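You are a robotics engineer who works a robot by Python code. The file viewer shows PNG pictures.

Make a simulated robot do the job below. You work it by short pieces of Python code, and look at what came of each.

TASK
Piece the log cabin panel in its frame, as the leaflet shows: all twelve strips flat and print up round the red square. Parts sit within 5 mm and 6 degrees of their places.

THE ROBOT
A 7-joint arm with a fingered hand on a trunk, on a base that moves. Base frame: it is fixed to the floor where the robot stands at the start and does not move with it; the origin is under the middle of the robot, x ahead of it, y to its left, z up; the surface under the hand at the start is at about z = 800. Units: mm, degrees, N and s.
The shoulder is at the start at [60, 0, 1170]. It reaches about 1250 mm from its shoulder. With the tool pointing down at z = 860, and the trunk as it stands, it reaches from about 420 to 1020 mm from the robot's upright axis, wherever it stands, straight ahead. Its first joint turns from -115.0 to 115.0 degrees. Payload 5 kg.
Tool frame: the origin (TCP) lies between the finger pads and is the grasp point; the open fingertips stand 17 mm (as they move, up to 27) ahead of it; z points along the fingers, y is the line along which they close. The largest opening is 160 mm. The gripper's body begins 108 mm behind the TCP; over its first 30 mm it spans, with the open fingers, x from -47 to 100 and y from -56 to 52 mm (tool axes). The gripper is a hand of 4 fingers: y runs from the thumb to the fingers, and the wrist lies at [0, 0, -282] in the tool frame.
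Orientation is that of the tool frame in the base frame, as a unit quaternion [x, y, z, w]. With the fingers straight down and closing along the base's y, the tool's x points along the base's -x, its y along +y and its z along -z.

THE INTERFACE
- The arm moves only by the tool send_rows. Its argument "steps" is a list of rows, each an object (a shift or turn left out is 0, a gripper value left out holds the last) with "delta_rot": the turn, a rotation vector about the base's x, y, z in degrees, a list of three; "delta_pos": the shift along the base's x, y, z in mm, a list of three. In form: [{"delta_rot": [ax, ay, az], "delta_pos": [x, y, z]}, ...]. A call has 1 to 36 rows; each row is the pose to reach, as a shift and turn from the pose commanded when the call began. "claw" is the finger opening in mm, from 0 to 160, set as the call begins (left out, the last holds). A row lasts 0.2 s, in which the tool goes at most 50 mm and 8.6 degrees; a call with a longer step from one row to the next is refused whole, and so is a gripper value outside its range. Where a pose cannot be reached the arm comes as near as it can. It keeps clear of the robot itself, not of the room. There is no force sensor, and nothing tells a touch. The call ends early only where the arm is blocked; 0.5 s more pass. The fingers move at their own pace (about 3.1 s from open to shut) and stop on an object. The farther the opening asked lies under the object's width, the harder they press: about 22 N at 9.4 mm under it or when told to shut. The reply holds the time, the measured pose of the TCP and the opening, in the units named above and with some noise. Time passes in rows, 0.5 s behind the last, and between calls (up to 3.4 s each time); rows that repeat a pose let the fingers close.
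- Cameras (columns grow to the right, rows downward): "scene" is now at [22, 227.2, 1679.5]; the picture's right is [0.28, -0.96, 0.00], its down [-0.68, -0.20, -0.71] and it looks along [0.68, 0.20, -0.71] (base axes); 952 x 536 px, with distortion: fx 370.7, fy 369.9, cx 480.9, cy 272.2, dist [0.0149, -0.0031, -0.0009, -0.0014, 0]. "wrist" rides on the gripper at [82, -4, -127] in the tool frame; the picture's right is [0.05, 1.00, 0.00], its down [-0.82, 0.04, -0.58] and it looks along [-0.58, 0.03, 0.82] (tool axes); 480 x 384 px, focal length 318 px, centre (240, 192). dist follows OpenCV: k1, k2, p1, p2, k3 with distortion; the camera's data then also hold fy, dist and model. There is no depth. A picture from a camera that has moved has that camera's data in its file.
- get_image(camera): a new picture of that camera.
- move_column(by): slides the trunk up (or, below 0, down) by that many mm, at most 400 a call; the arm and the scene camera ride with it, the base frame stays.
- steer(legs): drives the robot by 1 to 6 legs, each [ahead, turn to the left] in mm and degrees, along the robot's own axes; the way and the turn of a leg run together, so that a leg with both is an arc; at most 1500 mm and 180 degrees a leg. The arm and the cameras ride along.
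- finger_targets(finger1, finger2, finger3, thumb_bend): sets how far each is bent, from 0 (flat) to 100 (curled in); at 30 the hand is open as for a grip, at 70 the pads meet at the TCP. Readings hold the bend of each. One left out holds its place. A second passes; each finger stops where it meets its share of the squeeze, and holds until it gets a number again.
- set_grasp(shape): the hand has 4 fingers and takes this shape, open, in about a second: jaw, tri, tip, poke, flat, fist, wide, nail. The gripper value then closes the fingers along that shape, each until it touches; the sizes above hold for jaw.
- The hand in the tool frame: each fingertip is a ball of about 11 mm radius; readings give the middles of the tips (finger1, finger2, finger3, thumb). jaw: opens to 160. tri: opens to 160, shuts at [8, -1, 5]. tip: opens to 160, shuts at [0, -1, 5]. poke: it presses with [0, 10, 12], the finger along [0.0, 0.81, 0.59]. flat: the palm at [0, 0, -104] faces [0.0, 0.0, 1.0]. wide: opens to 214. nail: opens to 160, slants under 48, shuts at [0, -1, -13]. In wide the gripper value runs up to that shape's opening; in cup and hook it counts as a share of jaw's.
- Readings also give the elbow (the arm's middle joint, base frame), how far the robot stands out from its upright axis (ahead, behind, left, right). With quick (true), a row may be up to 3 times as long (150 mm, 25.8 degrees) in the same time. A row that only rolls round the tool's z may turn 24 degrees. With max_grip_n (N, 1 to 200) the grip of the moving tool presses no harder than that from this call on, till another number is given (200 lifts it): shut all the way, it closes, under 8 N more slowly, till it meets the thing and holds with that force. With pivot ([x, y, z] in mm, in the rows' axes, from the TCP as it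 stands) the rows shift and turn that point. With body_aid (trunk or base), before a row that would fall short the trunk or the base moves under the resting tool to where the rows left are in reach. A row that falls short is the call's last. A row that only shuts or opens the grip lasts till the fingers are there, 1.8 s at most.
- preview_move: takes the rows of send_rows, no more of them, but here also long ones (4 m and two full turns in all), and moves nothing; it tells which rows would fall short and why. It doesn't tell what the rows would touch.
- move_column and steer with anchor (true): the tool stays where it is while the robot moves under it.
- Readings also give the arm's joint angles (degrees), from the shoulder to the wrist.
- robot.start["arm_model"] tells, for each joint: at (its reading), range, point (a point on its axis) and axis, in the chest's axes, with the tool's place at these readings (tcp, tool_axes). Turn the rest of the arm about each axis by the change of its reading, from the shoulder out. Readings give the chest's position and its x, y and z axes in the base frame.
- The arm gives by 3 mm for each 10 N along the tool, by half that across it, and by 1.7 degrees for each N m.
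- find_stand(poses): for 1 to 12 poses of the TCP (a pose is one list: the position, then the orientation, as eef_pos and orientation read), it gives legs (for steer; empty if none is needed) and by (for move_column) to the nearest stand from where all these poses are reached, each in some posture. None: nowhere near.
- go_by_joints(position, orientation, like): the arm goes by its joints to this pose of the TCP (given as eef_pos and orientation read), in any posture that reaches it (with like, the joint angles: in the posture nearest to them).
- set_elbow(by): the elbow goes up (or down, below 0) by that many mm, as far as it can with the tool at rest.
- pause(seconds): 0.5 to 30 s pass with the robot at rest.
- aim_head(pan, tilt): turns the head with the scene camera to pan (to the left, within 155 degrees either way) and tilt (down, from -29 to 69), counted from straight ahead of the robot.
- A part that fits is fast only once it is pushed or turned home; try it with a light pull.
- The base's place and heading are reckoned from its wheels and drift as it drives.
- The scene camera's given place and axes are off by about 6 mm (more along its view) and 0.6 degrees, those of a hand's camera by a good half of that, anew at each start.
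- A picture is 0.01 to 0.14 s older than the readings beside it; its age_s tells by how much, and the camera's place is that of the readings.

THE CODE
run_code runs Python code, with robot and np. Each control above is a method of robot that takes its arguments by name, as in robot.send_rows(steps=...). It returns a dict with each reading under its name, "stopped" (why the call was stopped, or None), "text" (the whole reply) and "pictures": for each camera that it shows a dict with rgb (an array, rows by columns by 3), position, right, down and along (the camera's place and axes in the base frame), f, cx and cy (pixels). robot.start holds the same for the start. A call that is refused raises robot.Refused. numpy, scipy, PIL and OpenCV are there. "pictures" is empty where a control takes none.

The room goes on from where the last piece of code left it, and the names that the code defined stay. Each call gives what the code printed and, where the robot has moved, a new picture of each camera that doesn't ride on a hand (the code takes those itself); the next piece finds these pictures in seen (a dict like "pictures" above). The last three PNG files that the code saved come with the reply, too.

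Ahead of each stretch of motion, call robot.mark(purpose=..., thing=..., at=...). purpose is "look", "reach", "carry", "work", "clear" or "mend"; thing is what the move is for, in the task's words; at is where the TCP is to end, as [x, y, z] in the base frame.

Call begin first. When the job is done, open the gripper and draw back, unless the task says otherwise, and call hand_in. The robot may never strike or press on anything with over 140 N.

Request:
begin()

```text
The code runs in /workdir/runs/start0.
t: 0.0
eef_pos: [629.4, -106.4, 1031.8]
orientation: [0.0, 1.0, 0.0, 0.0]
gripper_width: 159.7
shape: jaw
bend: [30.0, 30.0, 30.0, 30.0]
fingertips: [[29.6, 89.9, 7.3], [-0.2, 90.6, 7.2], [-30.1, 90.4, 6.7], [-0.7, -92.3, 4.0]]
joint angles: [31.8, 24.2, 25.8, 114.0, -14.6, 44.9, -87.5]
elbow: [275.8, -109.5, 1608.2]
trunk travel left (down, up): [-525.0, 465.0]
robot x, y, heading: [2.4, -2.0, 0.0]
stands out: [685.0, 310.0, 350.0, 350.0]
chest position: [0.5, 0.4, 1169.9]
chest axes: [[1.0, 0.0, -0.0001], [0.0, 1.0, 0.0], [0.0001, 0.0, 1.0]]
head pan, tilt: [16.3, 45.2]
at 0 s; pictures: scene
```

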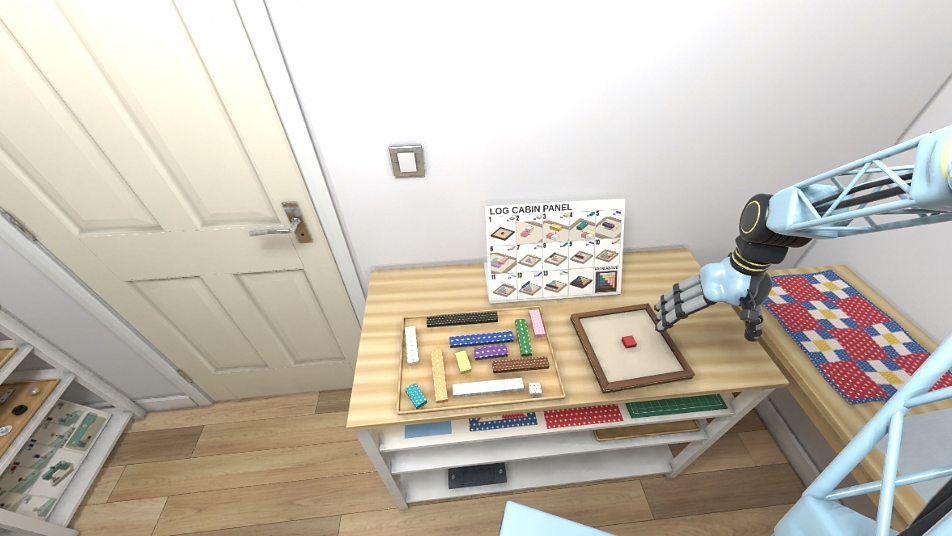

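```python
from PIL import Image
import cv2, json
print(robot.start.keys())
for k,v in robot.start.items():
    if k not in('pictures','text'): print(k,v)
p=robot.start['pictures']['scene']
print({k:v for k,v in p.items() if k!='rgb'})
s=robot.get_image(camera='scene'); w=robot.get_image(camera='wrist')
print(s['text']);print(w['text'])
sp=s['pictures']['scene']; wp=w['pictures']['wrist']
print({k:v for k,v in wp.items() if k!='rgb'})
def crop(rgb,x0,y0,x1,y1,z,name):
    im=Image.fromarray(np.asarray(rgb).astype(np.uint8)).crop((x0,y0,x1,y1)); im=im.resize((int(im.width*z),int(im.height*z)),Image.BICUBIC); im.save(name)
crop(sp['rgb'],475,190,635,310,8,'a.png')
crop(sp['rgb'],380,290,710,425,5,'b.png')
crop(wp['rgb'],0,0,480,384,2,'c.png')
```

```text
dict_keys(['stopped', 'text', 't', 'eef_pos', 'orientation', 'gripper_width', 'shape', 'bend', 'fingertips', 'joint angles', 'elbow', 'trunk travel left (down, up)', 'robot x, y, heading', 'stands out', 'chest position', 'chest axes', 'head pan, tilt', 'pictures', 'arm_model'])
stopped None
t 0.0
eef_pos [629.4, -106.4, 1031.8]
orientation [0.0, 1.0, 0.0, 0.0]
gripper_width 159.7
shape jaw
bend [30.0, 30.0, 30.0, 30.0]
fingertips [[29.6, 89.9, 7.3], [-0.2, 90.6, 7.2], [-30.1, 90.4, 6.7], [-0.7, -92.3, 4.0]]
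joint angles [31.8, 24.2, 25.8, 114.0, -14.6, 44.9, -87.5]
elbow [275.8, -109.5, 1608.2]
trunk travel left (down, up) [-525.0, 465.0]
robot x, y, heading [2.4, -2.0, 0.0]
stands out [685.0, 310.0, 350.0, 350.0]
chest position [0.5, 0.4, 1169.9]
chest axes [[1.0, 0.0, -0.0001], [0.0, 1.0, 0.0], [0.0001, 0.0, 1.0]]
head pan, tilt [16.3, 45.2]
arm_model {'at': [31.78, 24.23, 25.83, 113.95, -14.6, 44.93, -87.52], 'range': [[-112.0, 112.0], [-18.0, 155.0], [-147.0, 147.0], [2.0, 147.0], [-164.0, 164.0], [-115.0, 115.0], [-172.0, 172.0]], 'point': [[59.9, 0.0, -99.9], [59.9, 0.0, 0.1], [112.1, -32.4, 136.7], [274.1, -110.6, 439.4], [408.2, -115.6, 364.5], [629.3, -105.9, 142.8], [629.3, -105.8, 72.8]], 'axis': [[0.0001, 0.0, -1.0], [0.5267, 0.85, 0.0], [0.3487, -0.2161, 0.912], [0.1364, 0.9744, 0.1788], [0.7058, 0.0311, -0.7077], [-0.0433, 0.9991, 0.0007], [0.0003, 0.0007, -1.0]], 'slides': [False, False, False, False, False, False, False], 'tcp': [629.4, -105.7, -139.0], 'tool_axes': [[-1.0, -0.0001, -0.0003], [-0.0001, 1.0, 0.0007], [0.0003, 0.0007, -1.0]]}
{'position': array([  22. ,  227.2, 1679.5]), 'right': array([ 0.281 , -0.9597,  0.    ]), 'down': array([-0.6805, -0.1993, -0.7052]), 'along': array([ 0.6767,  0.1982, -0.7091]), 'f': 370.7, 'cx': 480.9, 'cy': 272.2, 'fy': 369.9, 'dist': array([ 0.0149, -0.0031, -0.0009, -0.0014,  0.    ]), 'model': 'radial', 'age_s': 0.098}
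taken
taken
{'position': array([ 547.4, -109.7, 1159. ]), 'right': array([-0.0512,  0.9987,  0.0015]), 'down': array([0.8154, 0.041 , 0.5775]), 'along': array([ 0.5767,  0.0307, -0.8164]), 'f': 317.9, 'cx': 240.0, 'cy': 192.0, 'age_s': 0.095}
at 0 s; pictures: a.png, b.png, c.png
```

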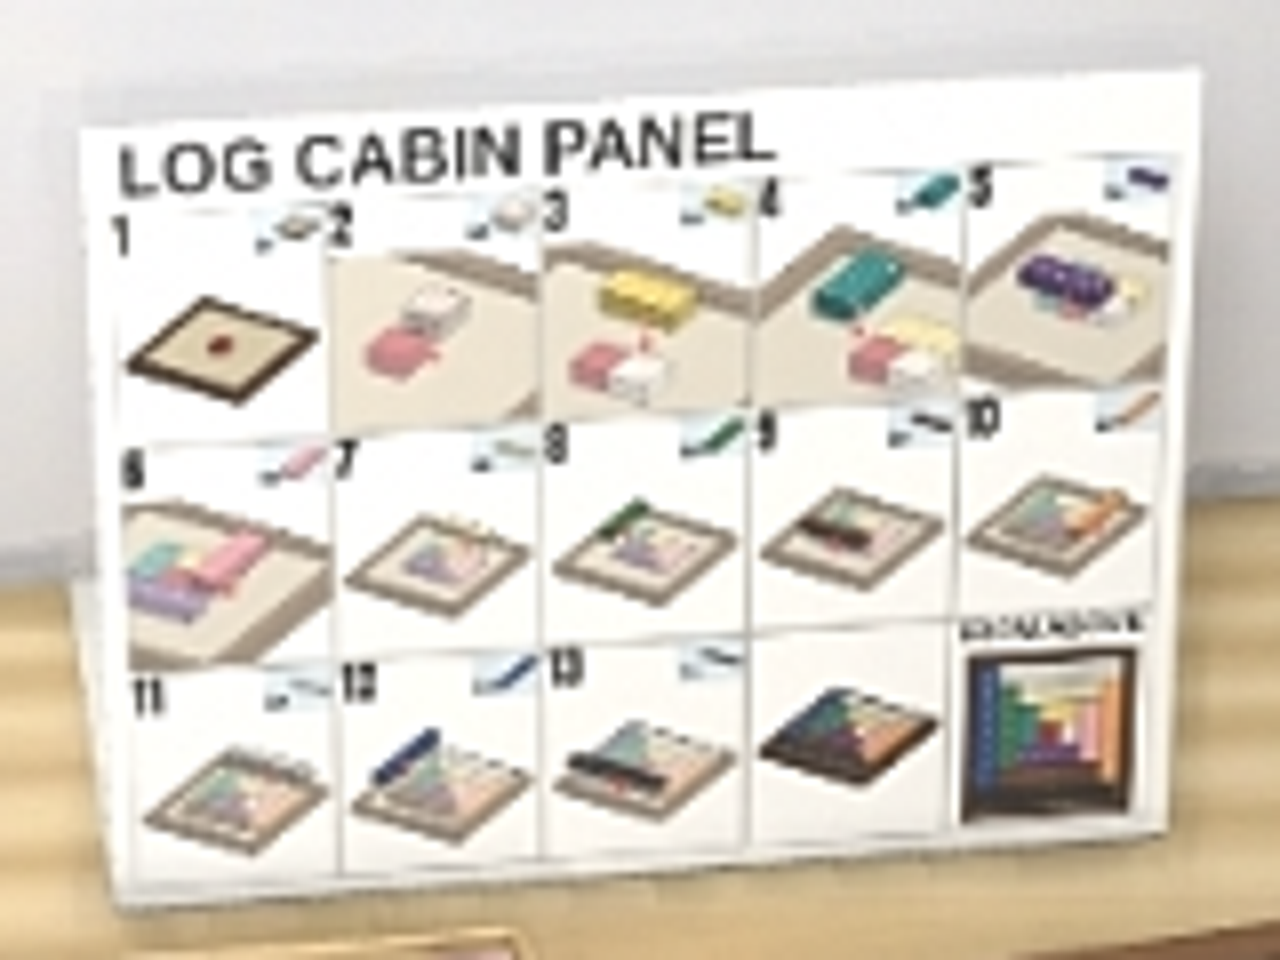

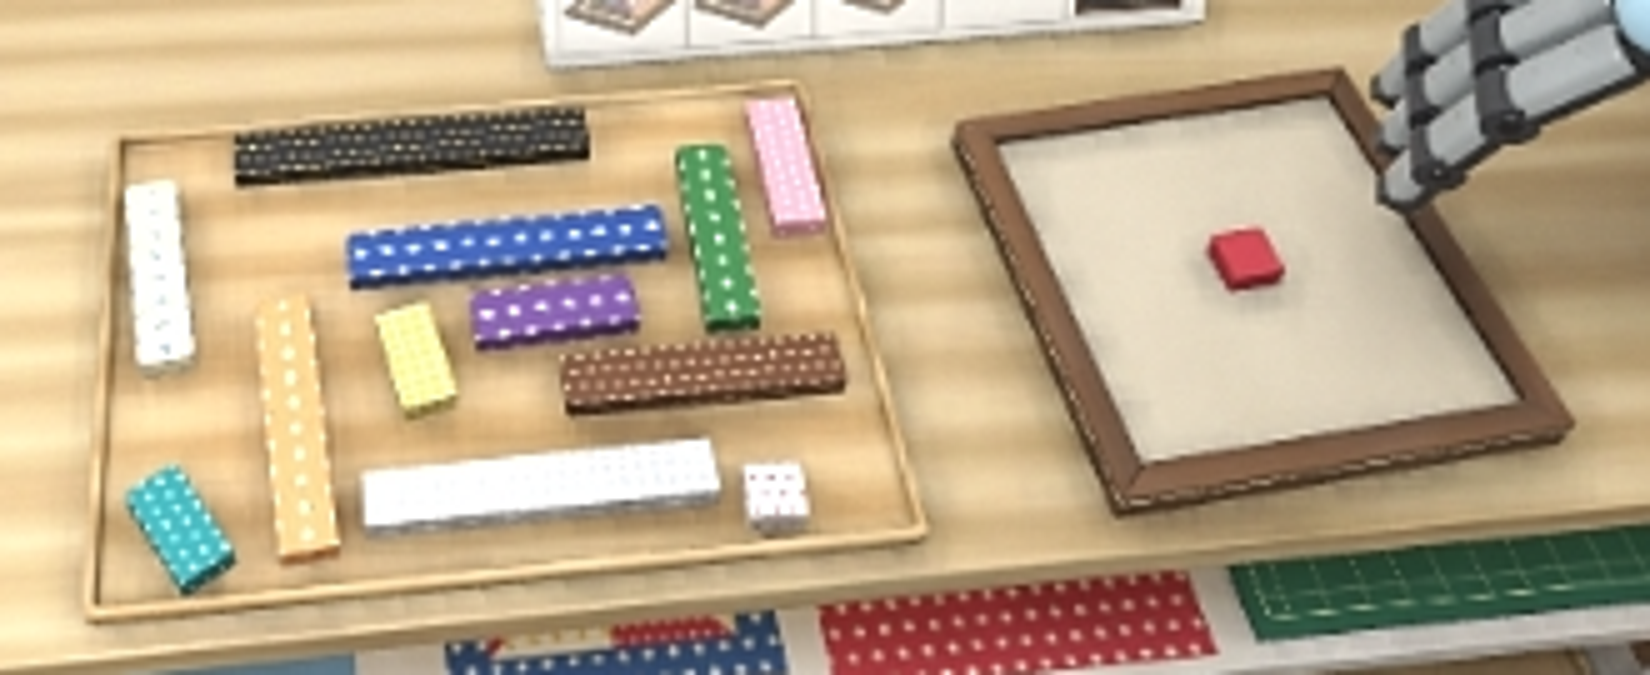

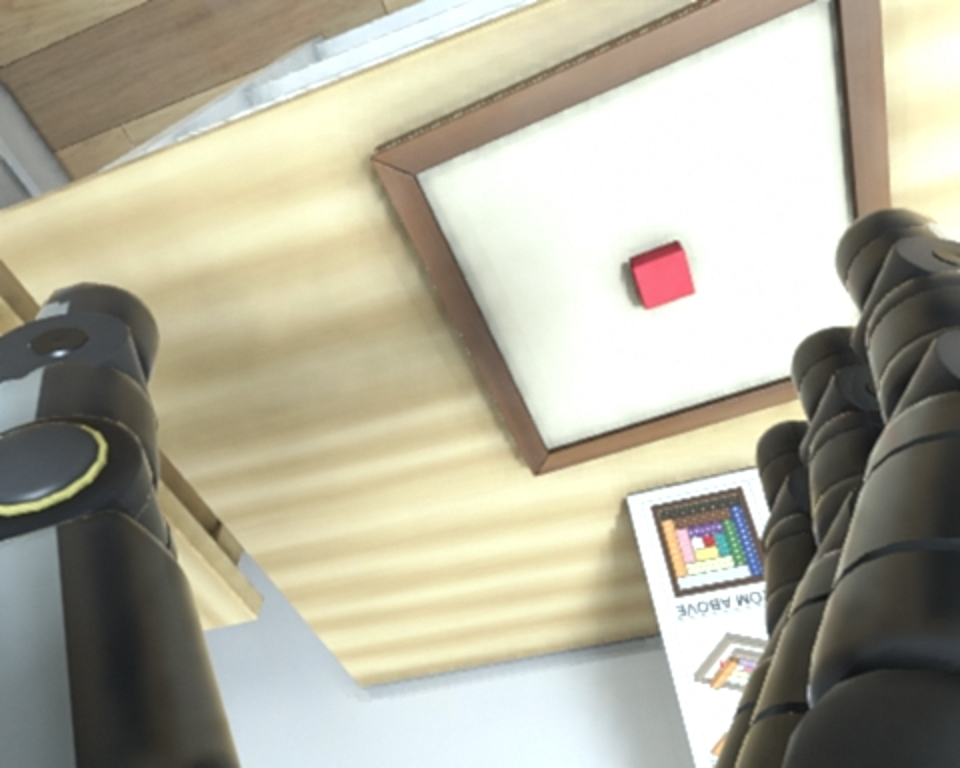

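```python
from scipy.spatial.transform import Rotation as Rot
def grab(cam,n=4):
    ps=[robot.get_image(camera=cam)['pictures'][cam] for _ in range(n)]
    p=dict(ps[0]); p['rgb']=np.mean([np.asarray(q['rgb'],float) for q in ps],0)
    for k in('position','right','down','along'): p[k]=np.mean([q[k] for q in ps],0)
    return p
def camR(p):
    M=np.array([p['right'],p['down'],p['along']],float)
    U,S,Vt=np.linalg.svd(M); return U@Vt
def proj(p,P):
    P=np.asarray(P,float); c=(P-p['position'])@camR(p).T
    x=c[...,0]/c[...,2]; y=c[...,1]/c[...,2]
    d=p.get('dist')
    if d is not None:
        k1,k2,p1,p2,k3=d; r2=x*x+y*y; s=1+k1*r2+k2*r2**2+k3*r2**3
        x,y=x*s+2*p1*x*y+p2*(r2+2*x*x), y*s+p1*(r2+2*y*y)+2*p2*x*y
    return np.stack([p['f']*x+p['cx'],p.get('fy',p['f'])*y+p['cy']],-1)
def ray(p,uv):
    uv=np.asarray(uv,float).reshape(-1,2)
    K=np.array([[p['f'],0,p['cx']],[0,p.get('fy',p['f']),p['cy']],[0,0,1]])
    d=p.get('dist'); 
    n=cv2.undistortPoints(uv.reshape(-1,1,2),K,np.asarray(d if d is not None else np.zeros(5),float)).reshape(-1,2)
    return np.c_[n,np.ones(len(n))]@camR(p)
def unproj(p,uv,z):
    r=ray(p,uv); t=(z-p['position'][2])/r[:,2]
    return p['position']+r*t[:,None]
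def ortho(p,x0,x1,y0,y1,z,s=2,name=None,grid=50):
    # picture: up = +x, left=+y
    xs=x1-(np.arange(int((x1-x0)*s))+.5)/s; ys=y1-(np.arange(int((y1-y0)*s))+.5)/s
    X,Y=np.meshgrid(xs,ys,indexing='ij')
    uv=proj(p,np.stack([X,Y,np.full_like(X,z)],-1)).astype(np.float32)
    im=cv2.remap(np.asarray(p['rgb'],np.float32),uv[...,0],uv[...,1],cv2.INTER_CUBIC)
    im=np.clip(im,0,255).astype(np.uint8)
    if name:
        o=im.copy()
        if grid:
            for x in range(int(np.ceil(x0/grid))*grid,int(x1),grid):
                r=int((x1-x)*s); cv2.line(o,(0,r),(12,r),(255,0,0),1); cv2.putText(o,str(x),(14,r+4),0,0.4,(255,0,0),1)
                for y in range(int(np.ceil(y0/grid))*grid,int(y1),grid):
                    c=int((y1-y)*s); cv2.drawMarker(o,(c,r),(255,0,0),cv2.MARKER_CROSS,5,1)
            for y in range(int(np.ceil(y0/grid))*grid,int(y1),grid):
                c=int((y1-y)*s); cv2.putText(o,str(y),(c-10,12),0,0.4,(255,0,0),1)
        Image.fromarray(o).save(name)
    return im
S0=grab('scene',8); W0=grab('wrist',8)
ortho(S0,400,1000,-350,600,800,1.6,'a.png')
ortho(W0,400,1000,-350,250,800,1.6,'b.png')
im=Image.fromarray(W0['rgb'].astype(np.uint8)).crop((305,225,395,325)).rotate(180).resize((900,1000),Image.BICUBIC); im.save('c.png')
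```

```text
at 0 s; pictures: a.png, b.png, c.png
```

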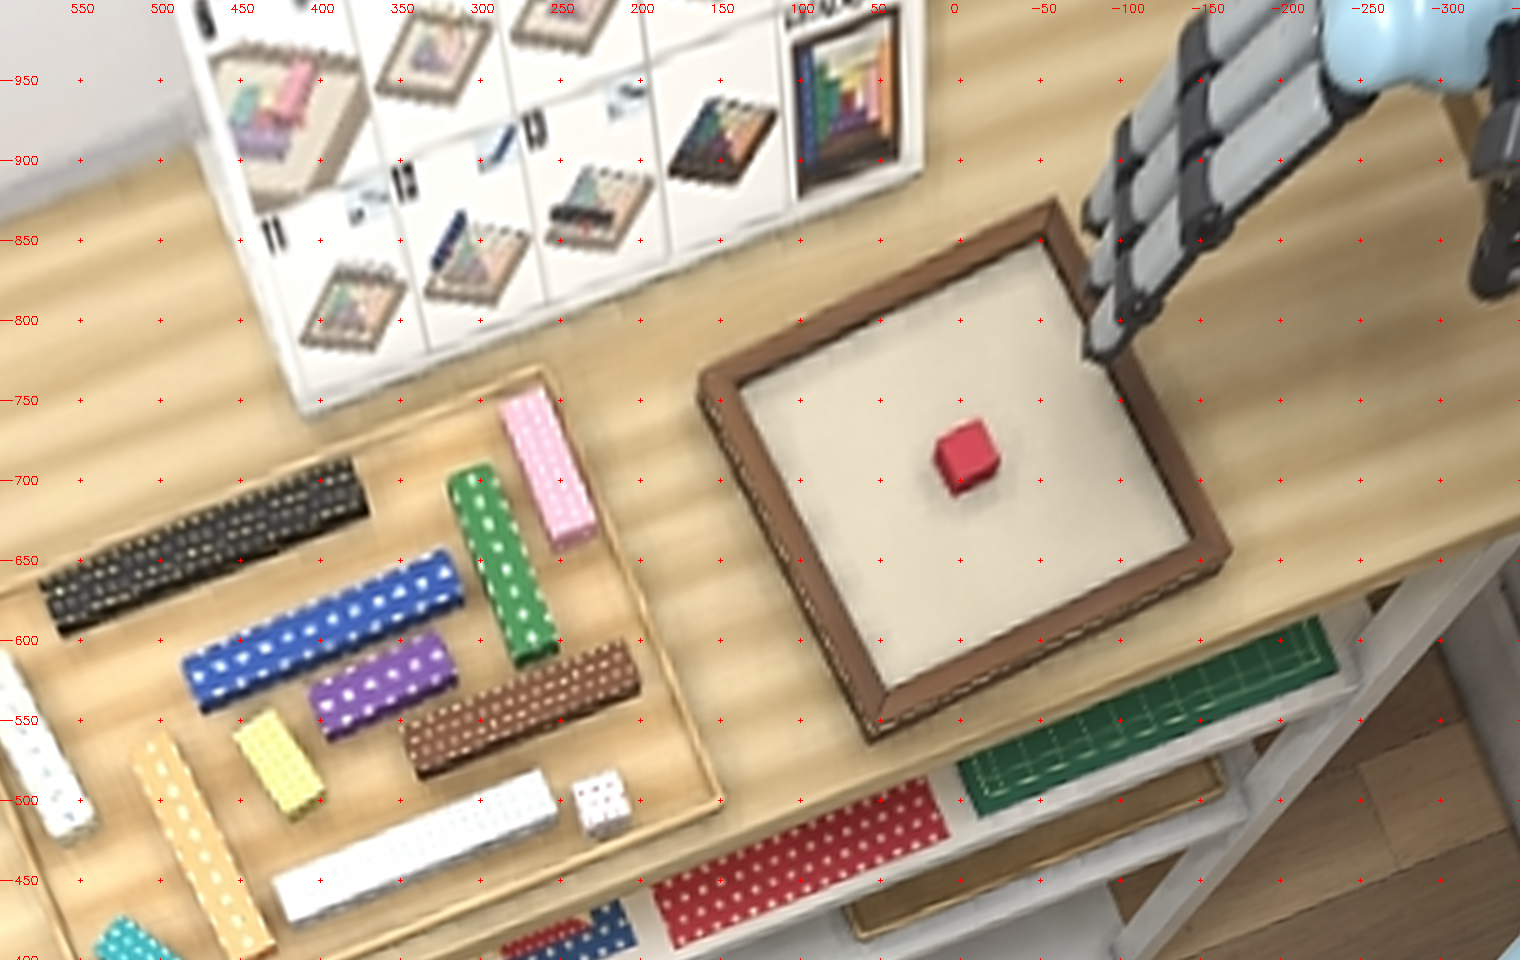

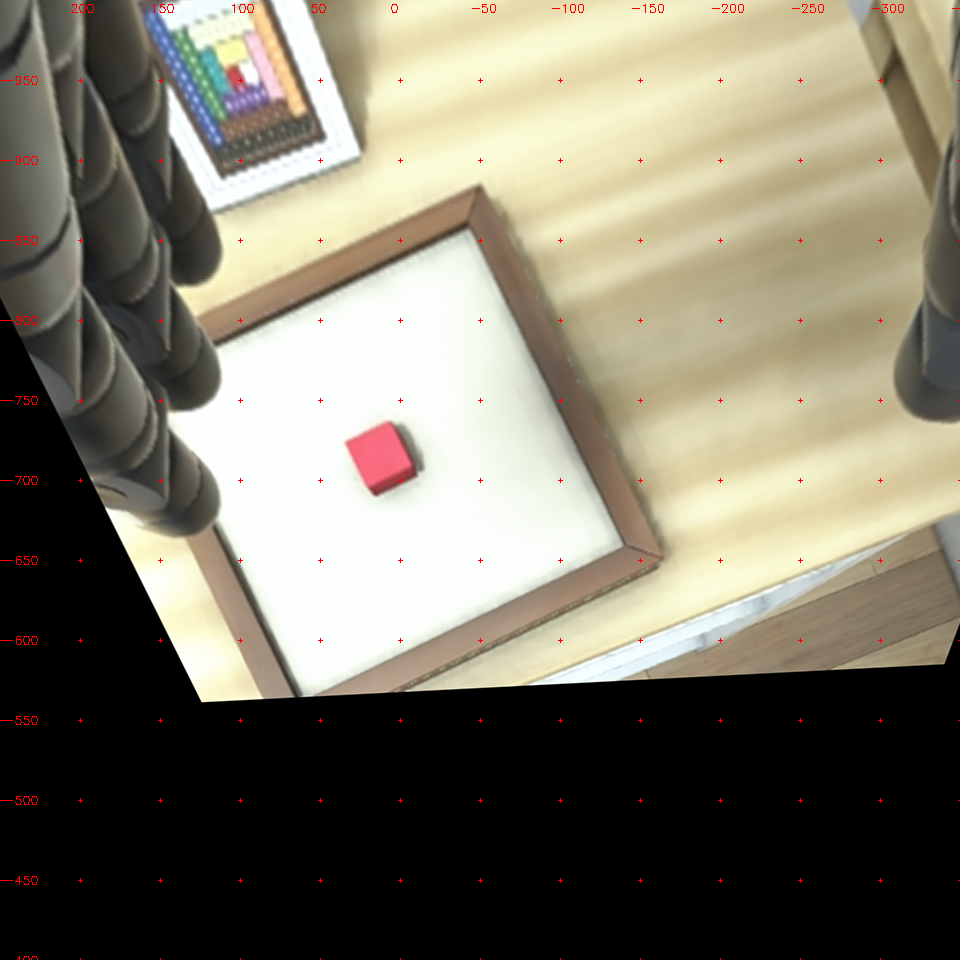

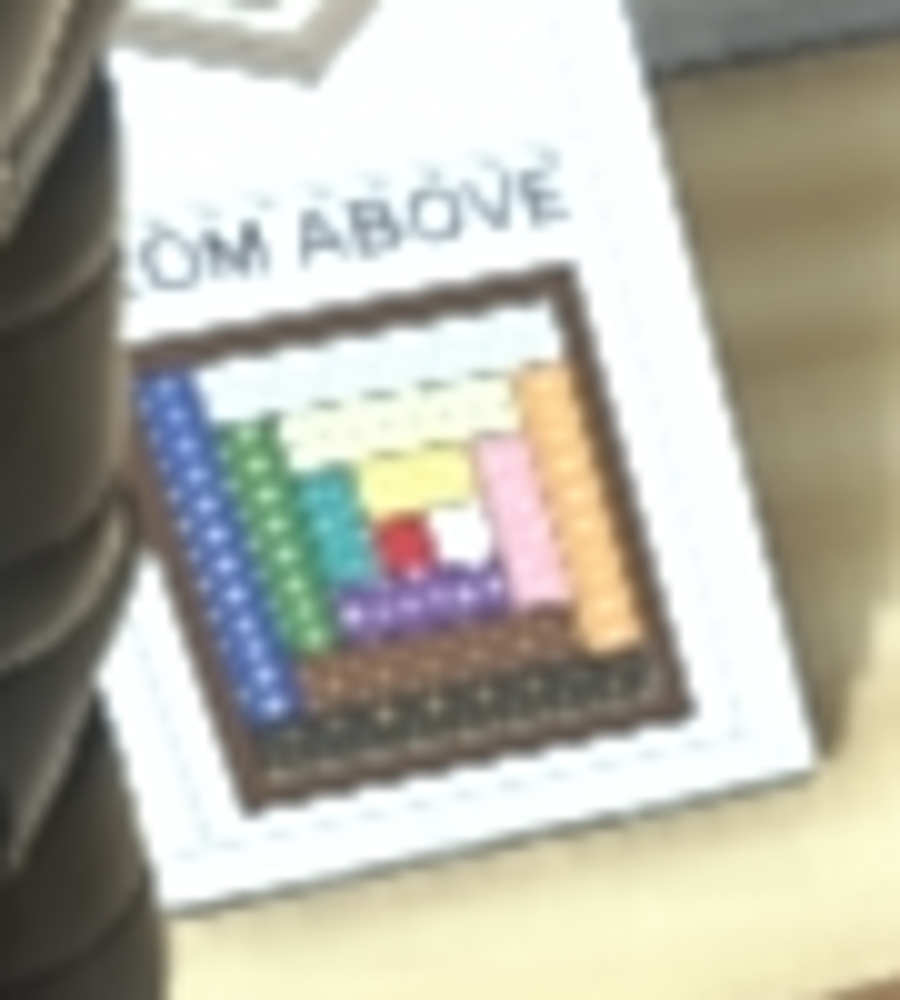

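```python
ortho(S0,320,800,120,700,812,2.2,'a.png')
crop(W0['rgb'],170,0,460,250,4,'b.png')
crop(W0['rgb'],0,130,120,290,6,'c.png')
R0=Rot.from_quat([0,1,0,0])
def Ryaw(a): return Rot.from_euler('z',a,degrees=True)*R0
r=robot.preview_move(steps=[{'delta_pos':[-60,160,-20],'delta_rot':[0,0,-30]},{'delta_pos':[-135,335,-150],'delta_rot':[0,0,-71]},{'delta_pos':[-135,335,-220],'delta_rot':[0,0,-71]}])
print(r['text'])
```

```text
every row is in reach
fingertips at the last pose, as now bent (base frame): [[570.0, 287.0, 804.0], [580.0, 259.0, 804.0], [589.0, 230.0, 804.0], [407.0, 199.0, 807.0]]
at 0 s; pictures: scene, a.png, b.png, c.png
```

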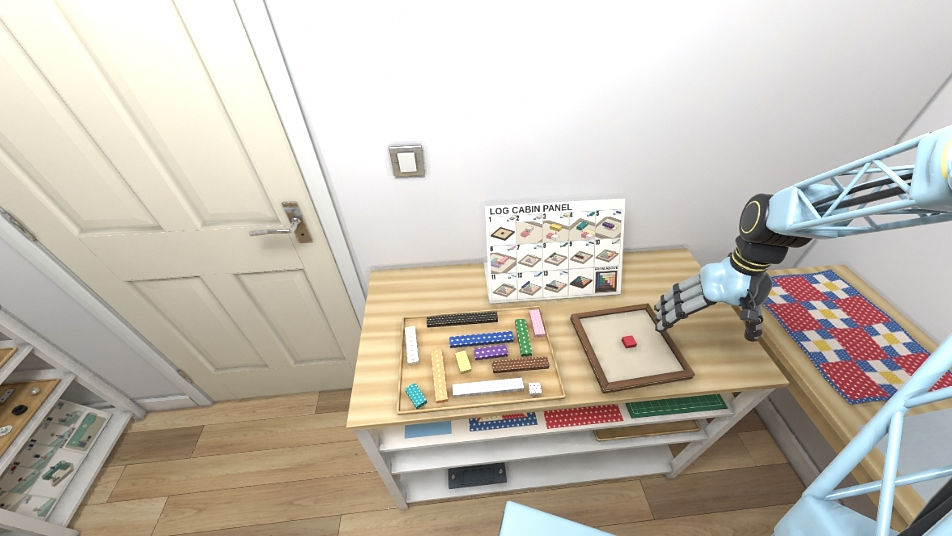

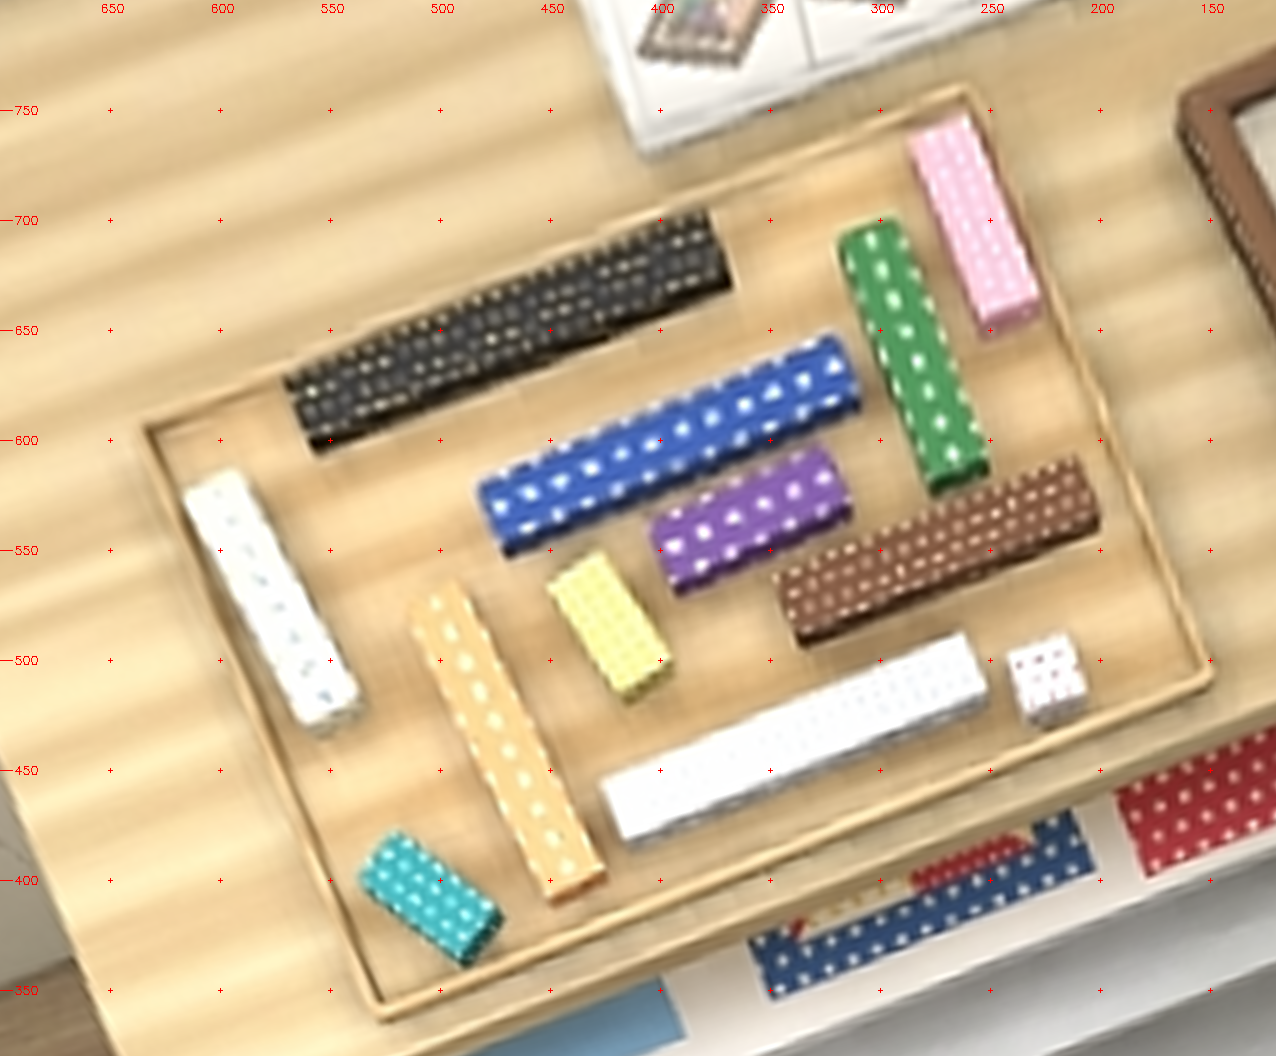

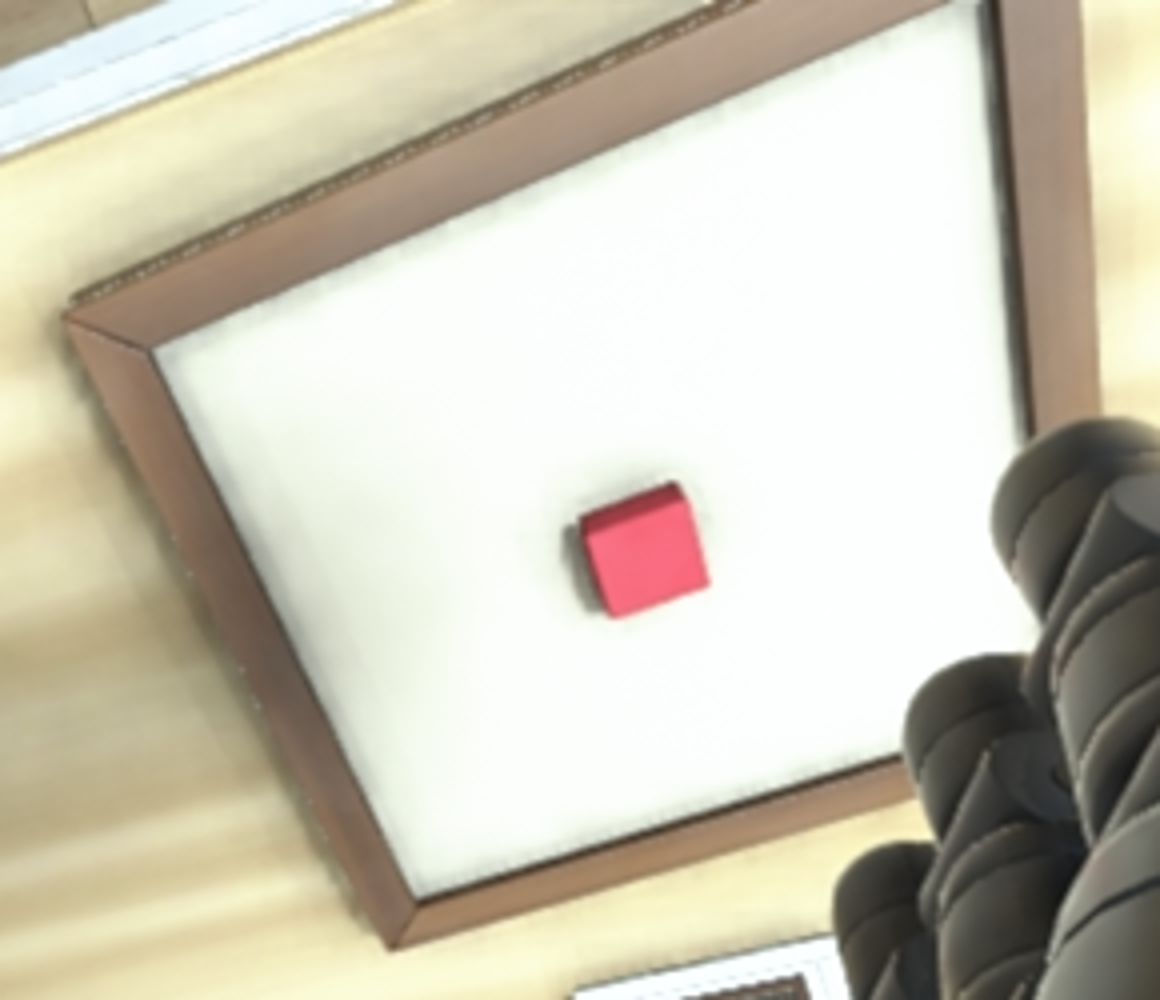

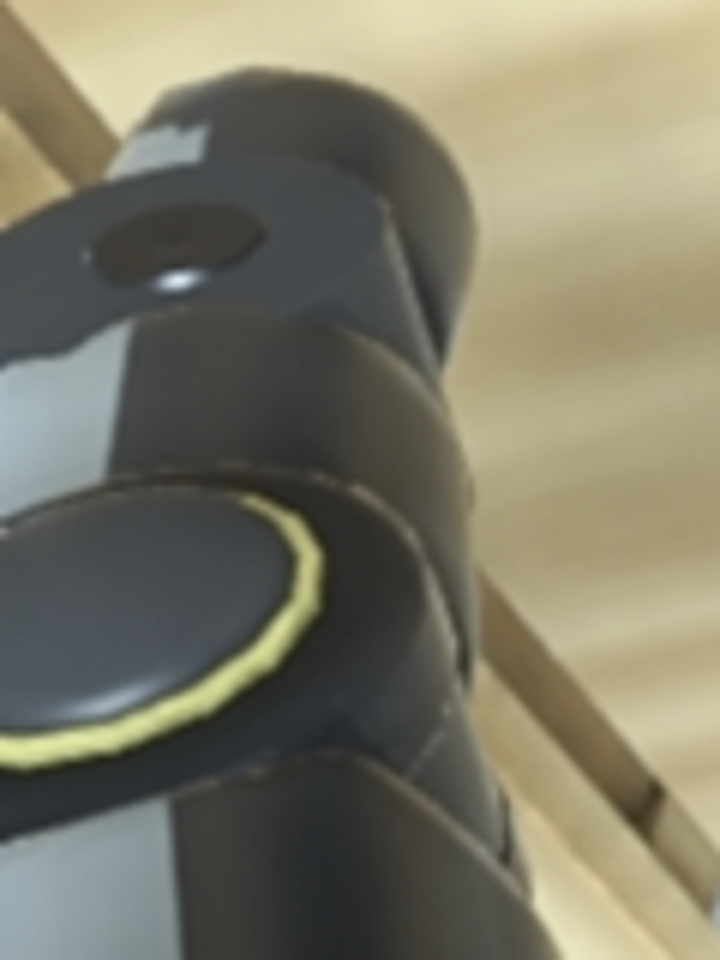

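```python
from scipy.spatial.transform import Slerp
cmd={'p':np.array([629.4,-106.0,1031.3]),'R':R0}
VIEWS={}
def grab(cam,n=4):
    rs=[robot.get_image(camera=cam) for _ in range(n)]
    ps=[r['pictures'][cam] for r in rs]
    p=dict(ps[-1]); p['rgb']=np.mean([np.asarray(q['rgb'],float) for q in ps],0)
    for k in('position','right','down','along'): p[k]=np.mean([q[k] for q in ps],0)
    p['sd']=np.std([q['position'] for q in ps],0)
    p['keys']=list(rs[0].keys())
    return p
def plan(wps,v=42,w=7.5,acc=22,rnd=30,endv=None):
    """smooth rows through waypoints [(pos,Rot)], corners rounded; v mm per row"""
    P=[cmd['p']]+[np.asarray(a,float) for a,b in wps]; Q=[cmd['R']]+[b for a,b in wps]
    # unwrapped rotation vectors are small per segment: use slerp
    pts=[];rots=[]
    for i in range(len(P)-1):
        L=max(np.linalg.norm(P[i+1]-P[i]),np.degrees((Q[i+1]*Q[i].inv()).magnitude())*v/w,1e-3)
        n=max(2,int(L/0.5)); t=np.linspace(0,1,n,endpoint=False)
        pts.append(P[i]+np.outer(t,P[i+1]-P[i])); rots.append(Slerp([0,1],Rot.concatenate([Q[i],Q[i+1]]))(t).as_quat())
    pts=np.vstack(pts+[P[-1][None]]); q=np.vstack(rots+[Q[-1].as_quat()[None]])
    for i in range(1,len(q)):
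        if q[i]@q[i-1]<0: q[i]=-q[i]
    N=len(pts); X=np.c_[pts,q]; C=np.vstack([np.zeros(7),np.cumsum(X,0)])
    idx=np.arange(N); h=np.minimum(np.minimum(idx,N-1-idx),int(rnd))
    X=(C[idx+h+1]-C[idx-h])/(2*h+1)[:,None]
    pts=X[:,:3]; RR=Rot.from_quat(X[:,3:])
    ds=np.maximum(np.linalg.norm(np.diff(pts,axis=0),axis=1),np.degrees((RR[1:]*RR[:-1].inv()).magnitude())*v/w)+1e-6
    s=np.r_[0,np.cumsum(ds)]; sm=(s[1:]+s[:-1])/2
    vel=np.minimum(v,np.minimum(np.sqrt(2*acc*sm+4),np.sqrt(2*(endv or acc)*(s[-1]-sm)+1)))
    T=np.r_[0,np.cumsum(ds/vel)]; n=max(1,int(np.ceil(T[-1])))
    out=[]
    for k in range(1,n+1):
        f=np.interp(T[-1]*k/n,T,idx); i=min(int(f),N-2); a=f-i
        x=X[i]*(1-a)+X[i+1]*a; out.append((x[:3],Rot.from_quat(x[3:])))
    return out
LAST={}
def send(poses,claw=None,grip=None,quiet=False):
    for i0 in range(0,len(poses),36):
        ch=poses[i0:i0+36]
        steps=[{'delta_pos':[round(float(x),2) for x in p-cmd['p']],'delta_rot':[round(float(x),3) for x in (R*cmd['R'].inv()).as_rotvec(degrees=True)]} for p,R in ch]
        kw={}
        if claw is not None and i0==0: kw['claw']=float(claw)
        if grip is not None and i0==0: kw['max_grip_n']=grip
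        r=robot.send_rows(steps=steps,**kw)
        cmd['p'],cmd['R']=np.array(ch[-1][0]),ch[-1][1]
        LAST.clear(); LAST.update(r)
        if r['stopped']: print('STOPPED',r['stopped'],r['text']); break
    if not quiet: show(r)
    return r
def show(r):
    e=(Rot.from_quat(r['orientation'])*cmd['R'].inv()).as_rotvec(degrees=True)
    print('t',r['t'],'pos',r['eef_pos'],'err',np.round(np.array(r['eef_pos'])-cmd['p'],1),'rot err',np.round(e,2),'w',r['gripper_width'],'tips',r['fingertips'],'J',r['joint angles'],'chest',r['chest position'])
def move(wps,claw=None,grip=None,**k): return send(plan(wps,**k),claw,grip)
VIEWS['w0']=grab('wrist',8); VIEWS['s0']=S0
print(VIEWS['w0']['sd'],VIEWS['w0']['keys'])
robot.mark(purpose='reach',thing='small white square',at=[492,226,815])
r=robot.set_grasp(shape='nail'); show(r); print(r['text'])
r=move([([570,90,985],Ryaw(-35))],claw=42)
VIEWS['w1']=grab('wrist',8); crop(VIEWS['w1']['rgb'],0,0,480,384,2.5,'a.png')
VIEWS['s1']=grab('scene',8); crop(VIEWS['s1']['rgb'],480,180,760,420,5,'b.png')
```

```text
[0.00000000e+00 1.42108547e-14 0.00000000e+00] ['stopped', 'text', 'taken', 'pictures']
t 0.9 pos [629.4, -106.4, 1031.8] err [ 0.  -0.4  0.5] rot err [0. 0. 0.] w 159.7 tips [[30.1, 122.6, -13.7], [-0.2, 90.6, 7.2], [-30.5, 123.5, -13.9], [0.4, -92.8, 4.3]] J [31.8, 24.2, 25.8, 114.0, -14.6, 44.9, -87.5] chest [0.5, 0.4, 1169.9]
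t: 0.9
eef_pos: [629.4, -106.4, 1031.8]
orientation: [0.0, 1.0, 0.0, 0.0]
gripper_width: 159.7
shape: nail
bend: [3.0, 30.0, 3.0, 25.0]
fingertips: [[30.1, 122.6, -13.7], [-0.2, 90.6, 7.2], [-30.5, 123.5, -13.9], [0.4, -92.8, 4.3]]
joint angles: [31.8, 24.2, 25.8, 114.0, -14.6, 44.9, -87.5]
elbow: [275.8, -109.5, 1608.2]
trunk travel left (down, up): [-525.0, 465.0]
robot x, y, heading: [2.4, -2.0, 0.0]
stands out: [685.0, 310.0, 350.0, 350.0]
chest position: [0.5, 0.4, 1169.9]
chest axes: [[1.0, 0.0, -0.0001], [0.0, 1.0, 0.0], [0.0001, 0.0, 1.0]]
head pan, tilt: [16.3, 45.2]
t 2.8 pos [567.8, 90.8, 983.8] err [-2.2  0.8 -1.2] rot err [-0.36 -0.01 -0.02] w 65.8 tips [[30.8, 125.2, -15.4], [0.1, 35.4, -7.9], [-29.3, 125.1, -14.9], [0.0, -52.9, 3.9]] J [5.7, 21.9, 18.6, 124.5, -12.5, 35.4, -33.0] chest [0.6, 0.6, 1169.9]
at 3 s; pictures: scene, a.png, b.png
```

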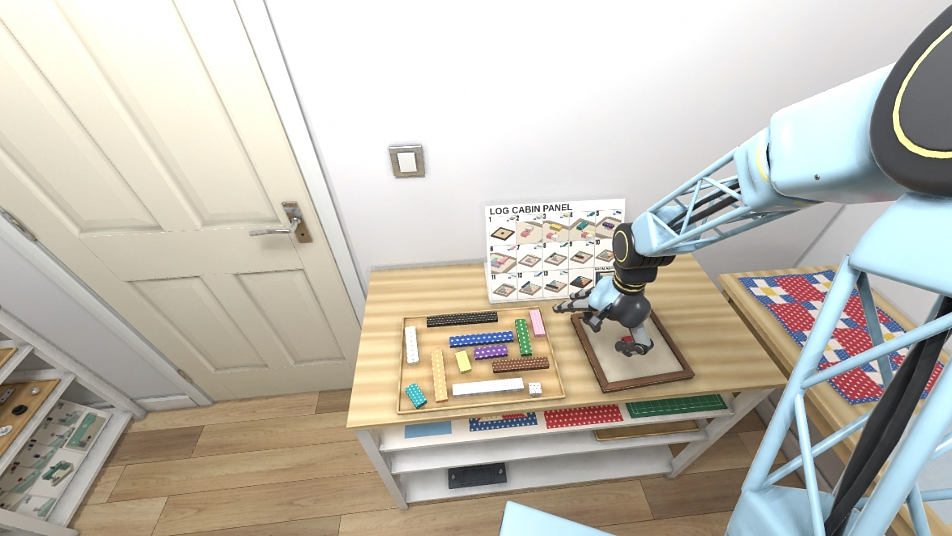

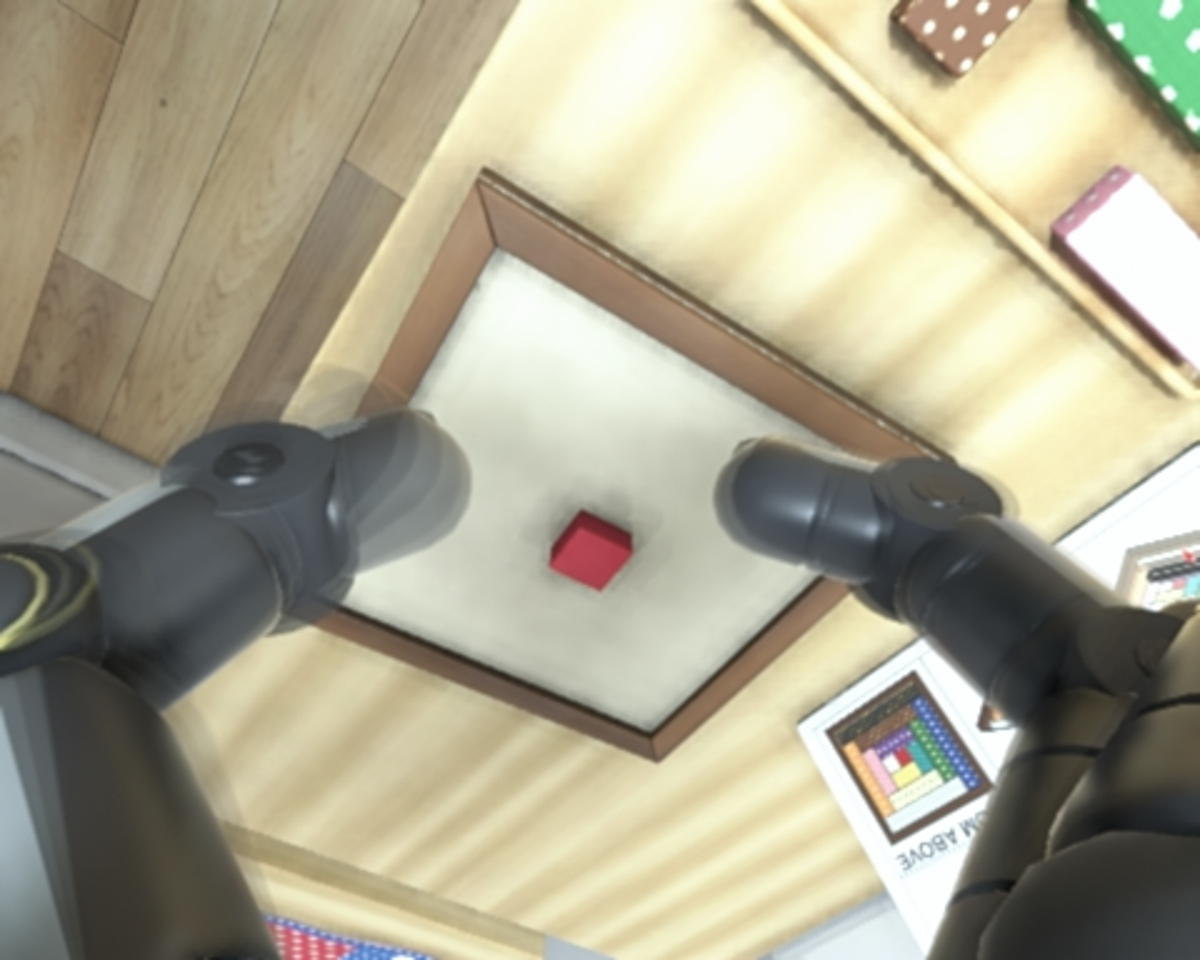

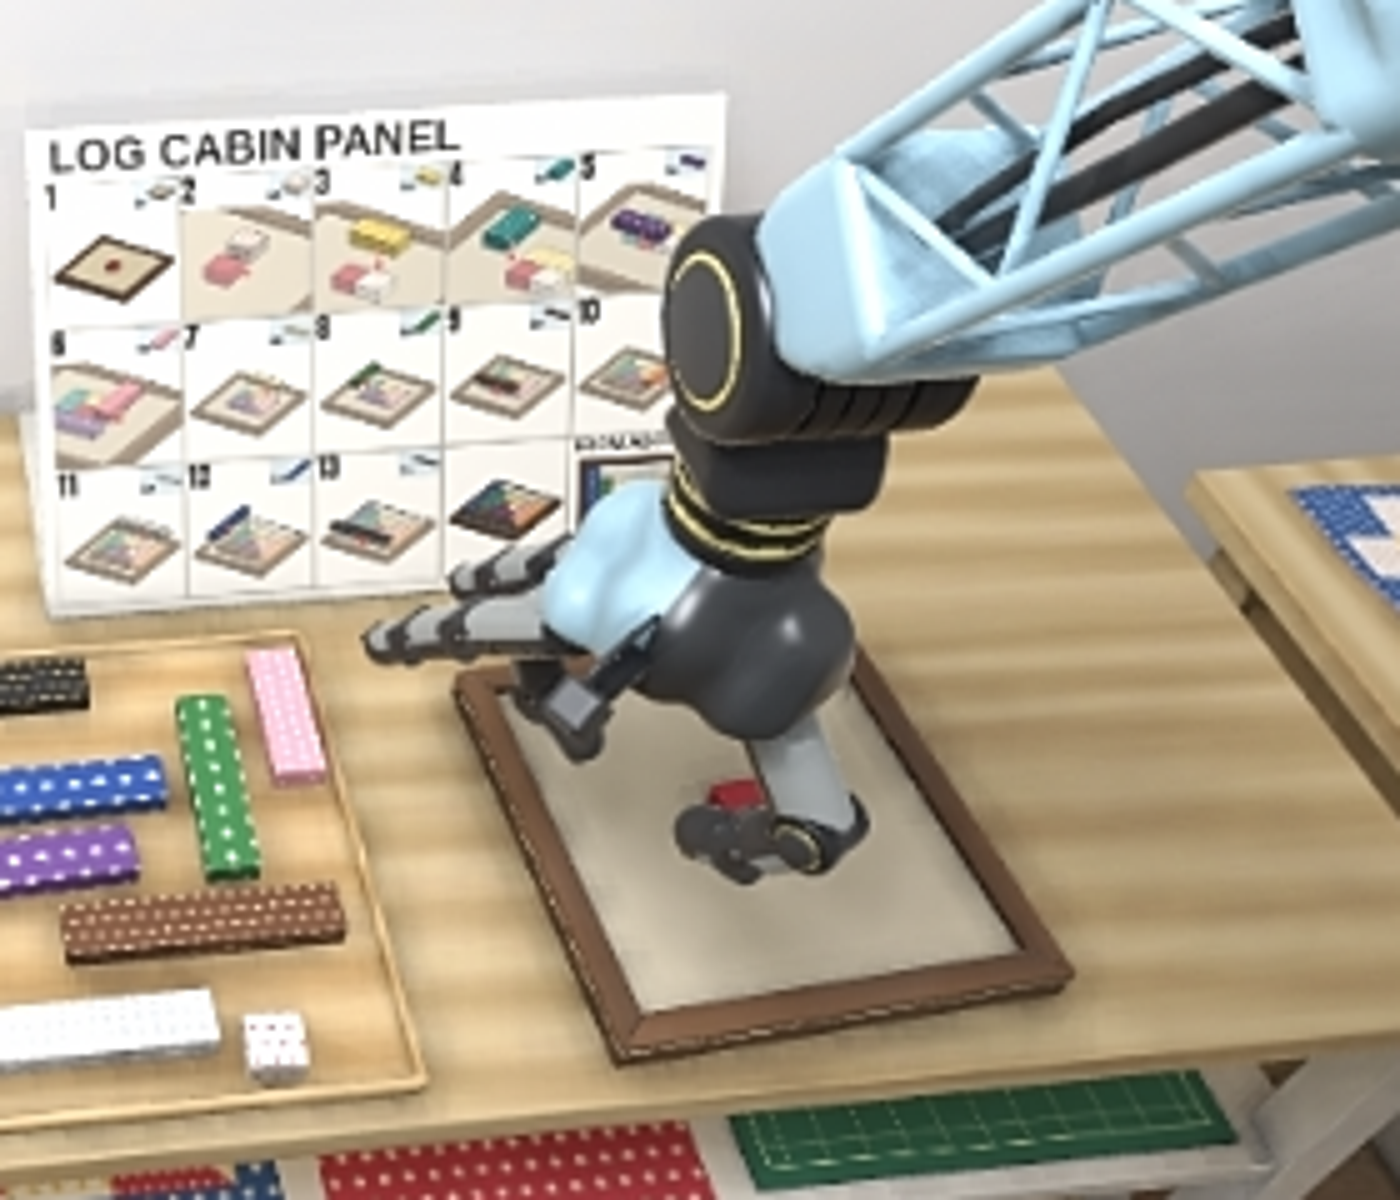

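```python
VIEWS['w1']=grab('wrist',8); p=VIEWS['w1']; print(p['position'],p['sd'])
crop(p['rgb'],100,130,380,260,5,'a.png')
def toolpose(p):
    # tool pose implied by a wrist picture
    Rt=camR(p).T@HE_R; return p['position']-Rt@HE_t, Rt
w0=VIEWS['w0']; HE_R=camR(w0)@R0.as_matrix(); HE_t=R0.as_matrix().T@(w0['position']-np.array([629.4,-106.4,1031.8]))
print(HE_R,HE_t)
tp,tR=toolpose(p); print(tp,(Rot.from_matrix(tR)*R0.inv()).as_rotvec(degrees=True))
VIEWS['s1']=grab('scene',8); crop(VIEWS['s1']['rgb'],540,270,680,380,9,'b.png')
ortho(p,520,900,-200,350,810,2.2,'c.png')
```

```text
[ 498.8  135.8 1109.9] [5.68434189e-14 2.84217094e-14 2.27373675e-13]
[[ 0.05119924  0.99868742 -0.001444  ]
 [-0.81536707  0.04096604 -0.57749314]
 [-0.57667598  0.0307446   0.81639426]] [  82.    -3.3 -127.2]
[567.74524594  90.66657153 982.91867579] [ -0.36342204  -0.06009299 -35.00568119]
at 3 s; pictures: a.png, b.png, c.png
```

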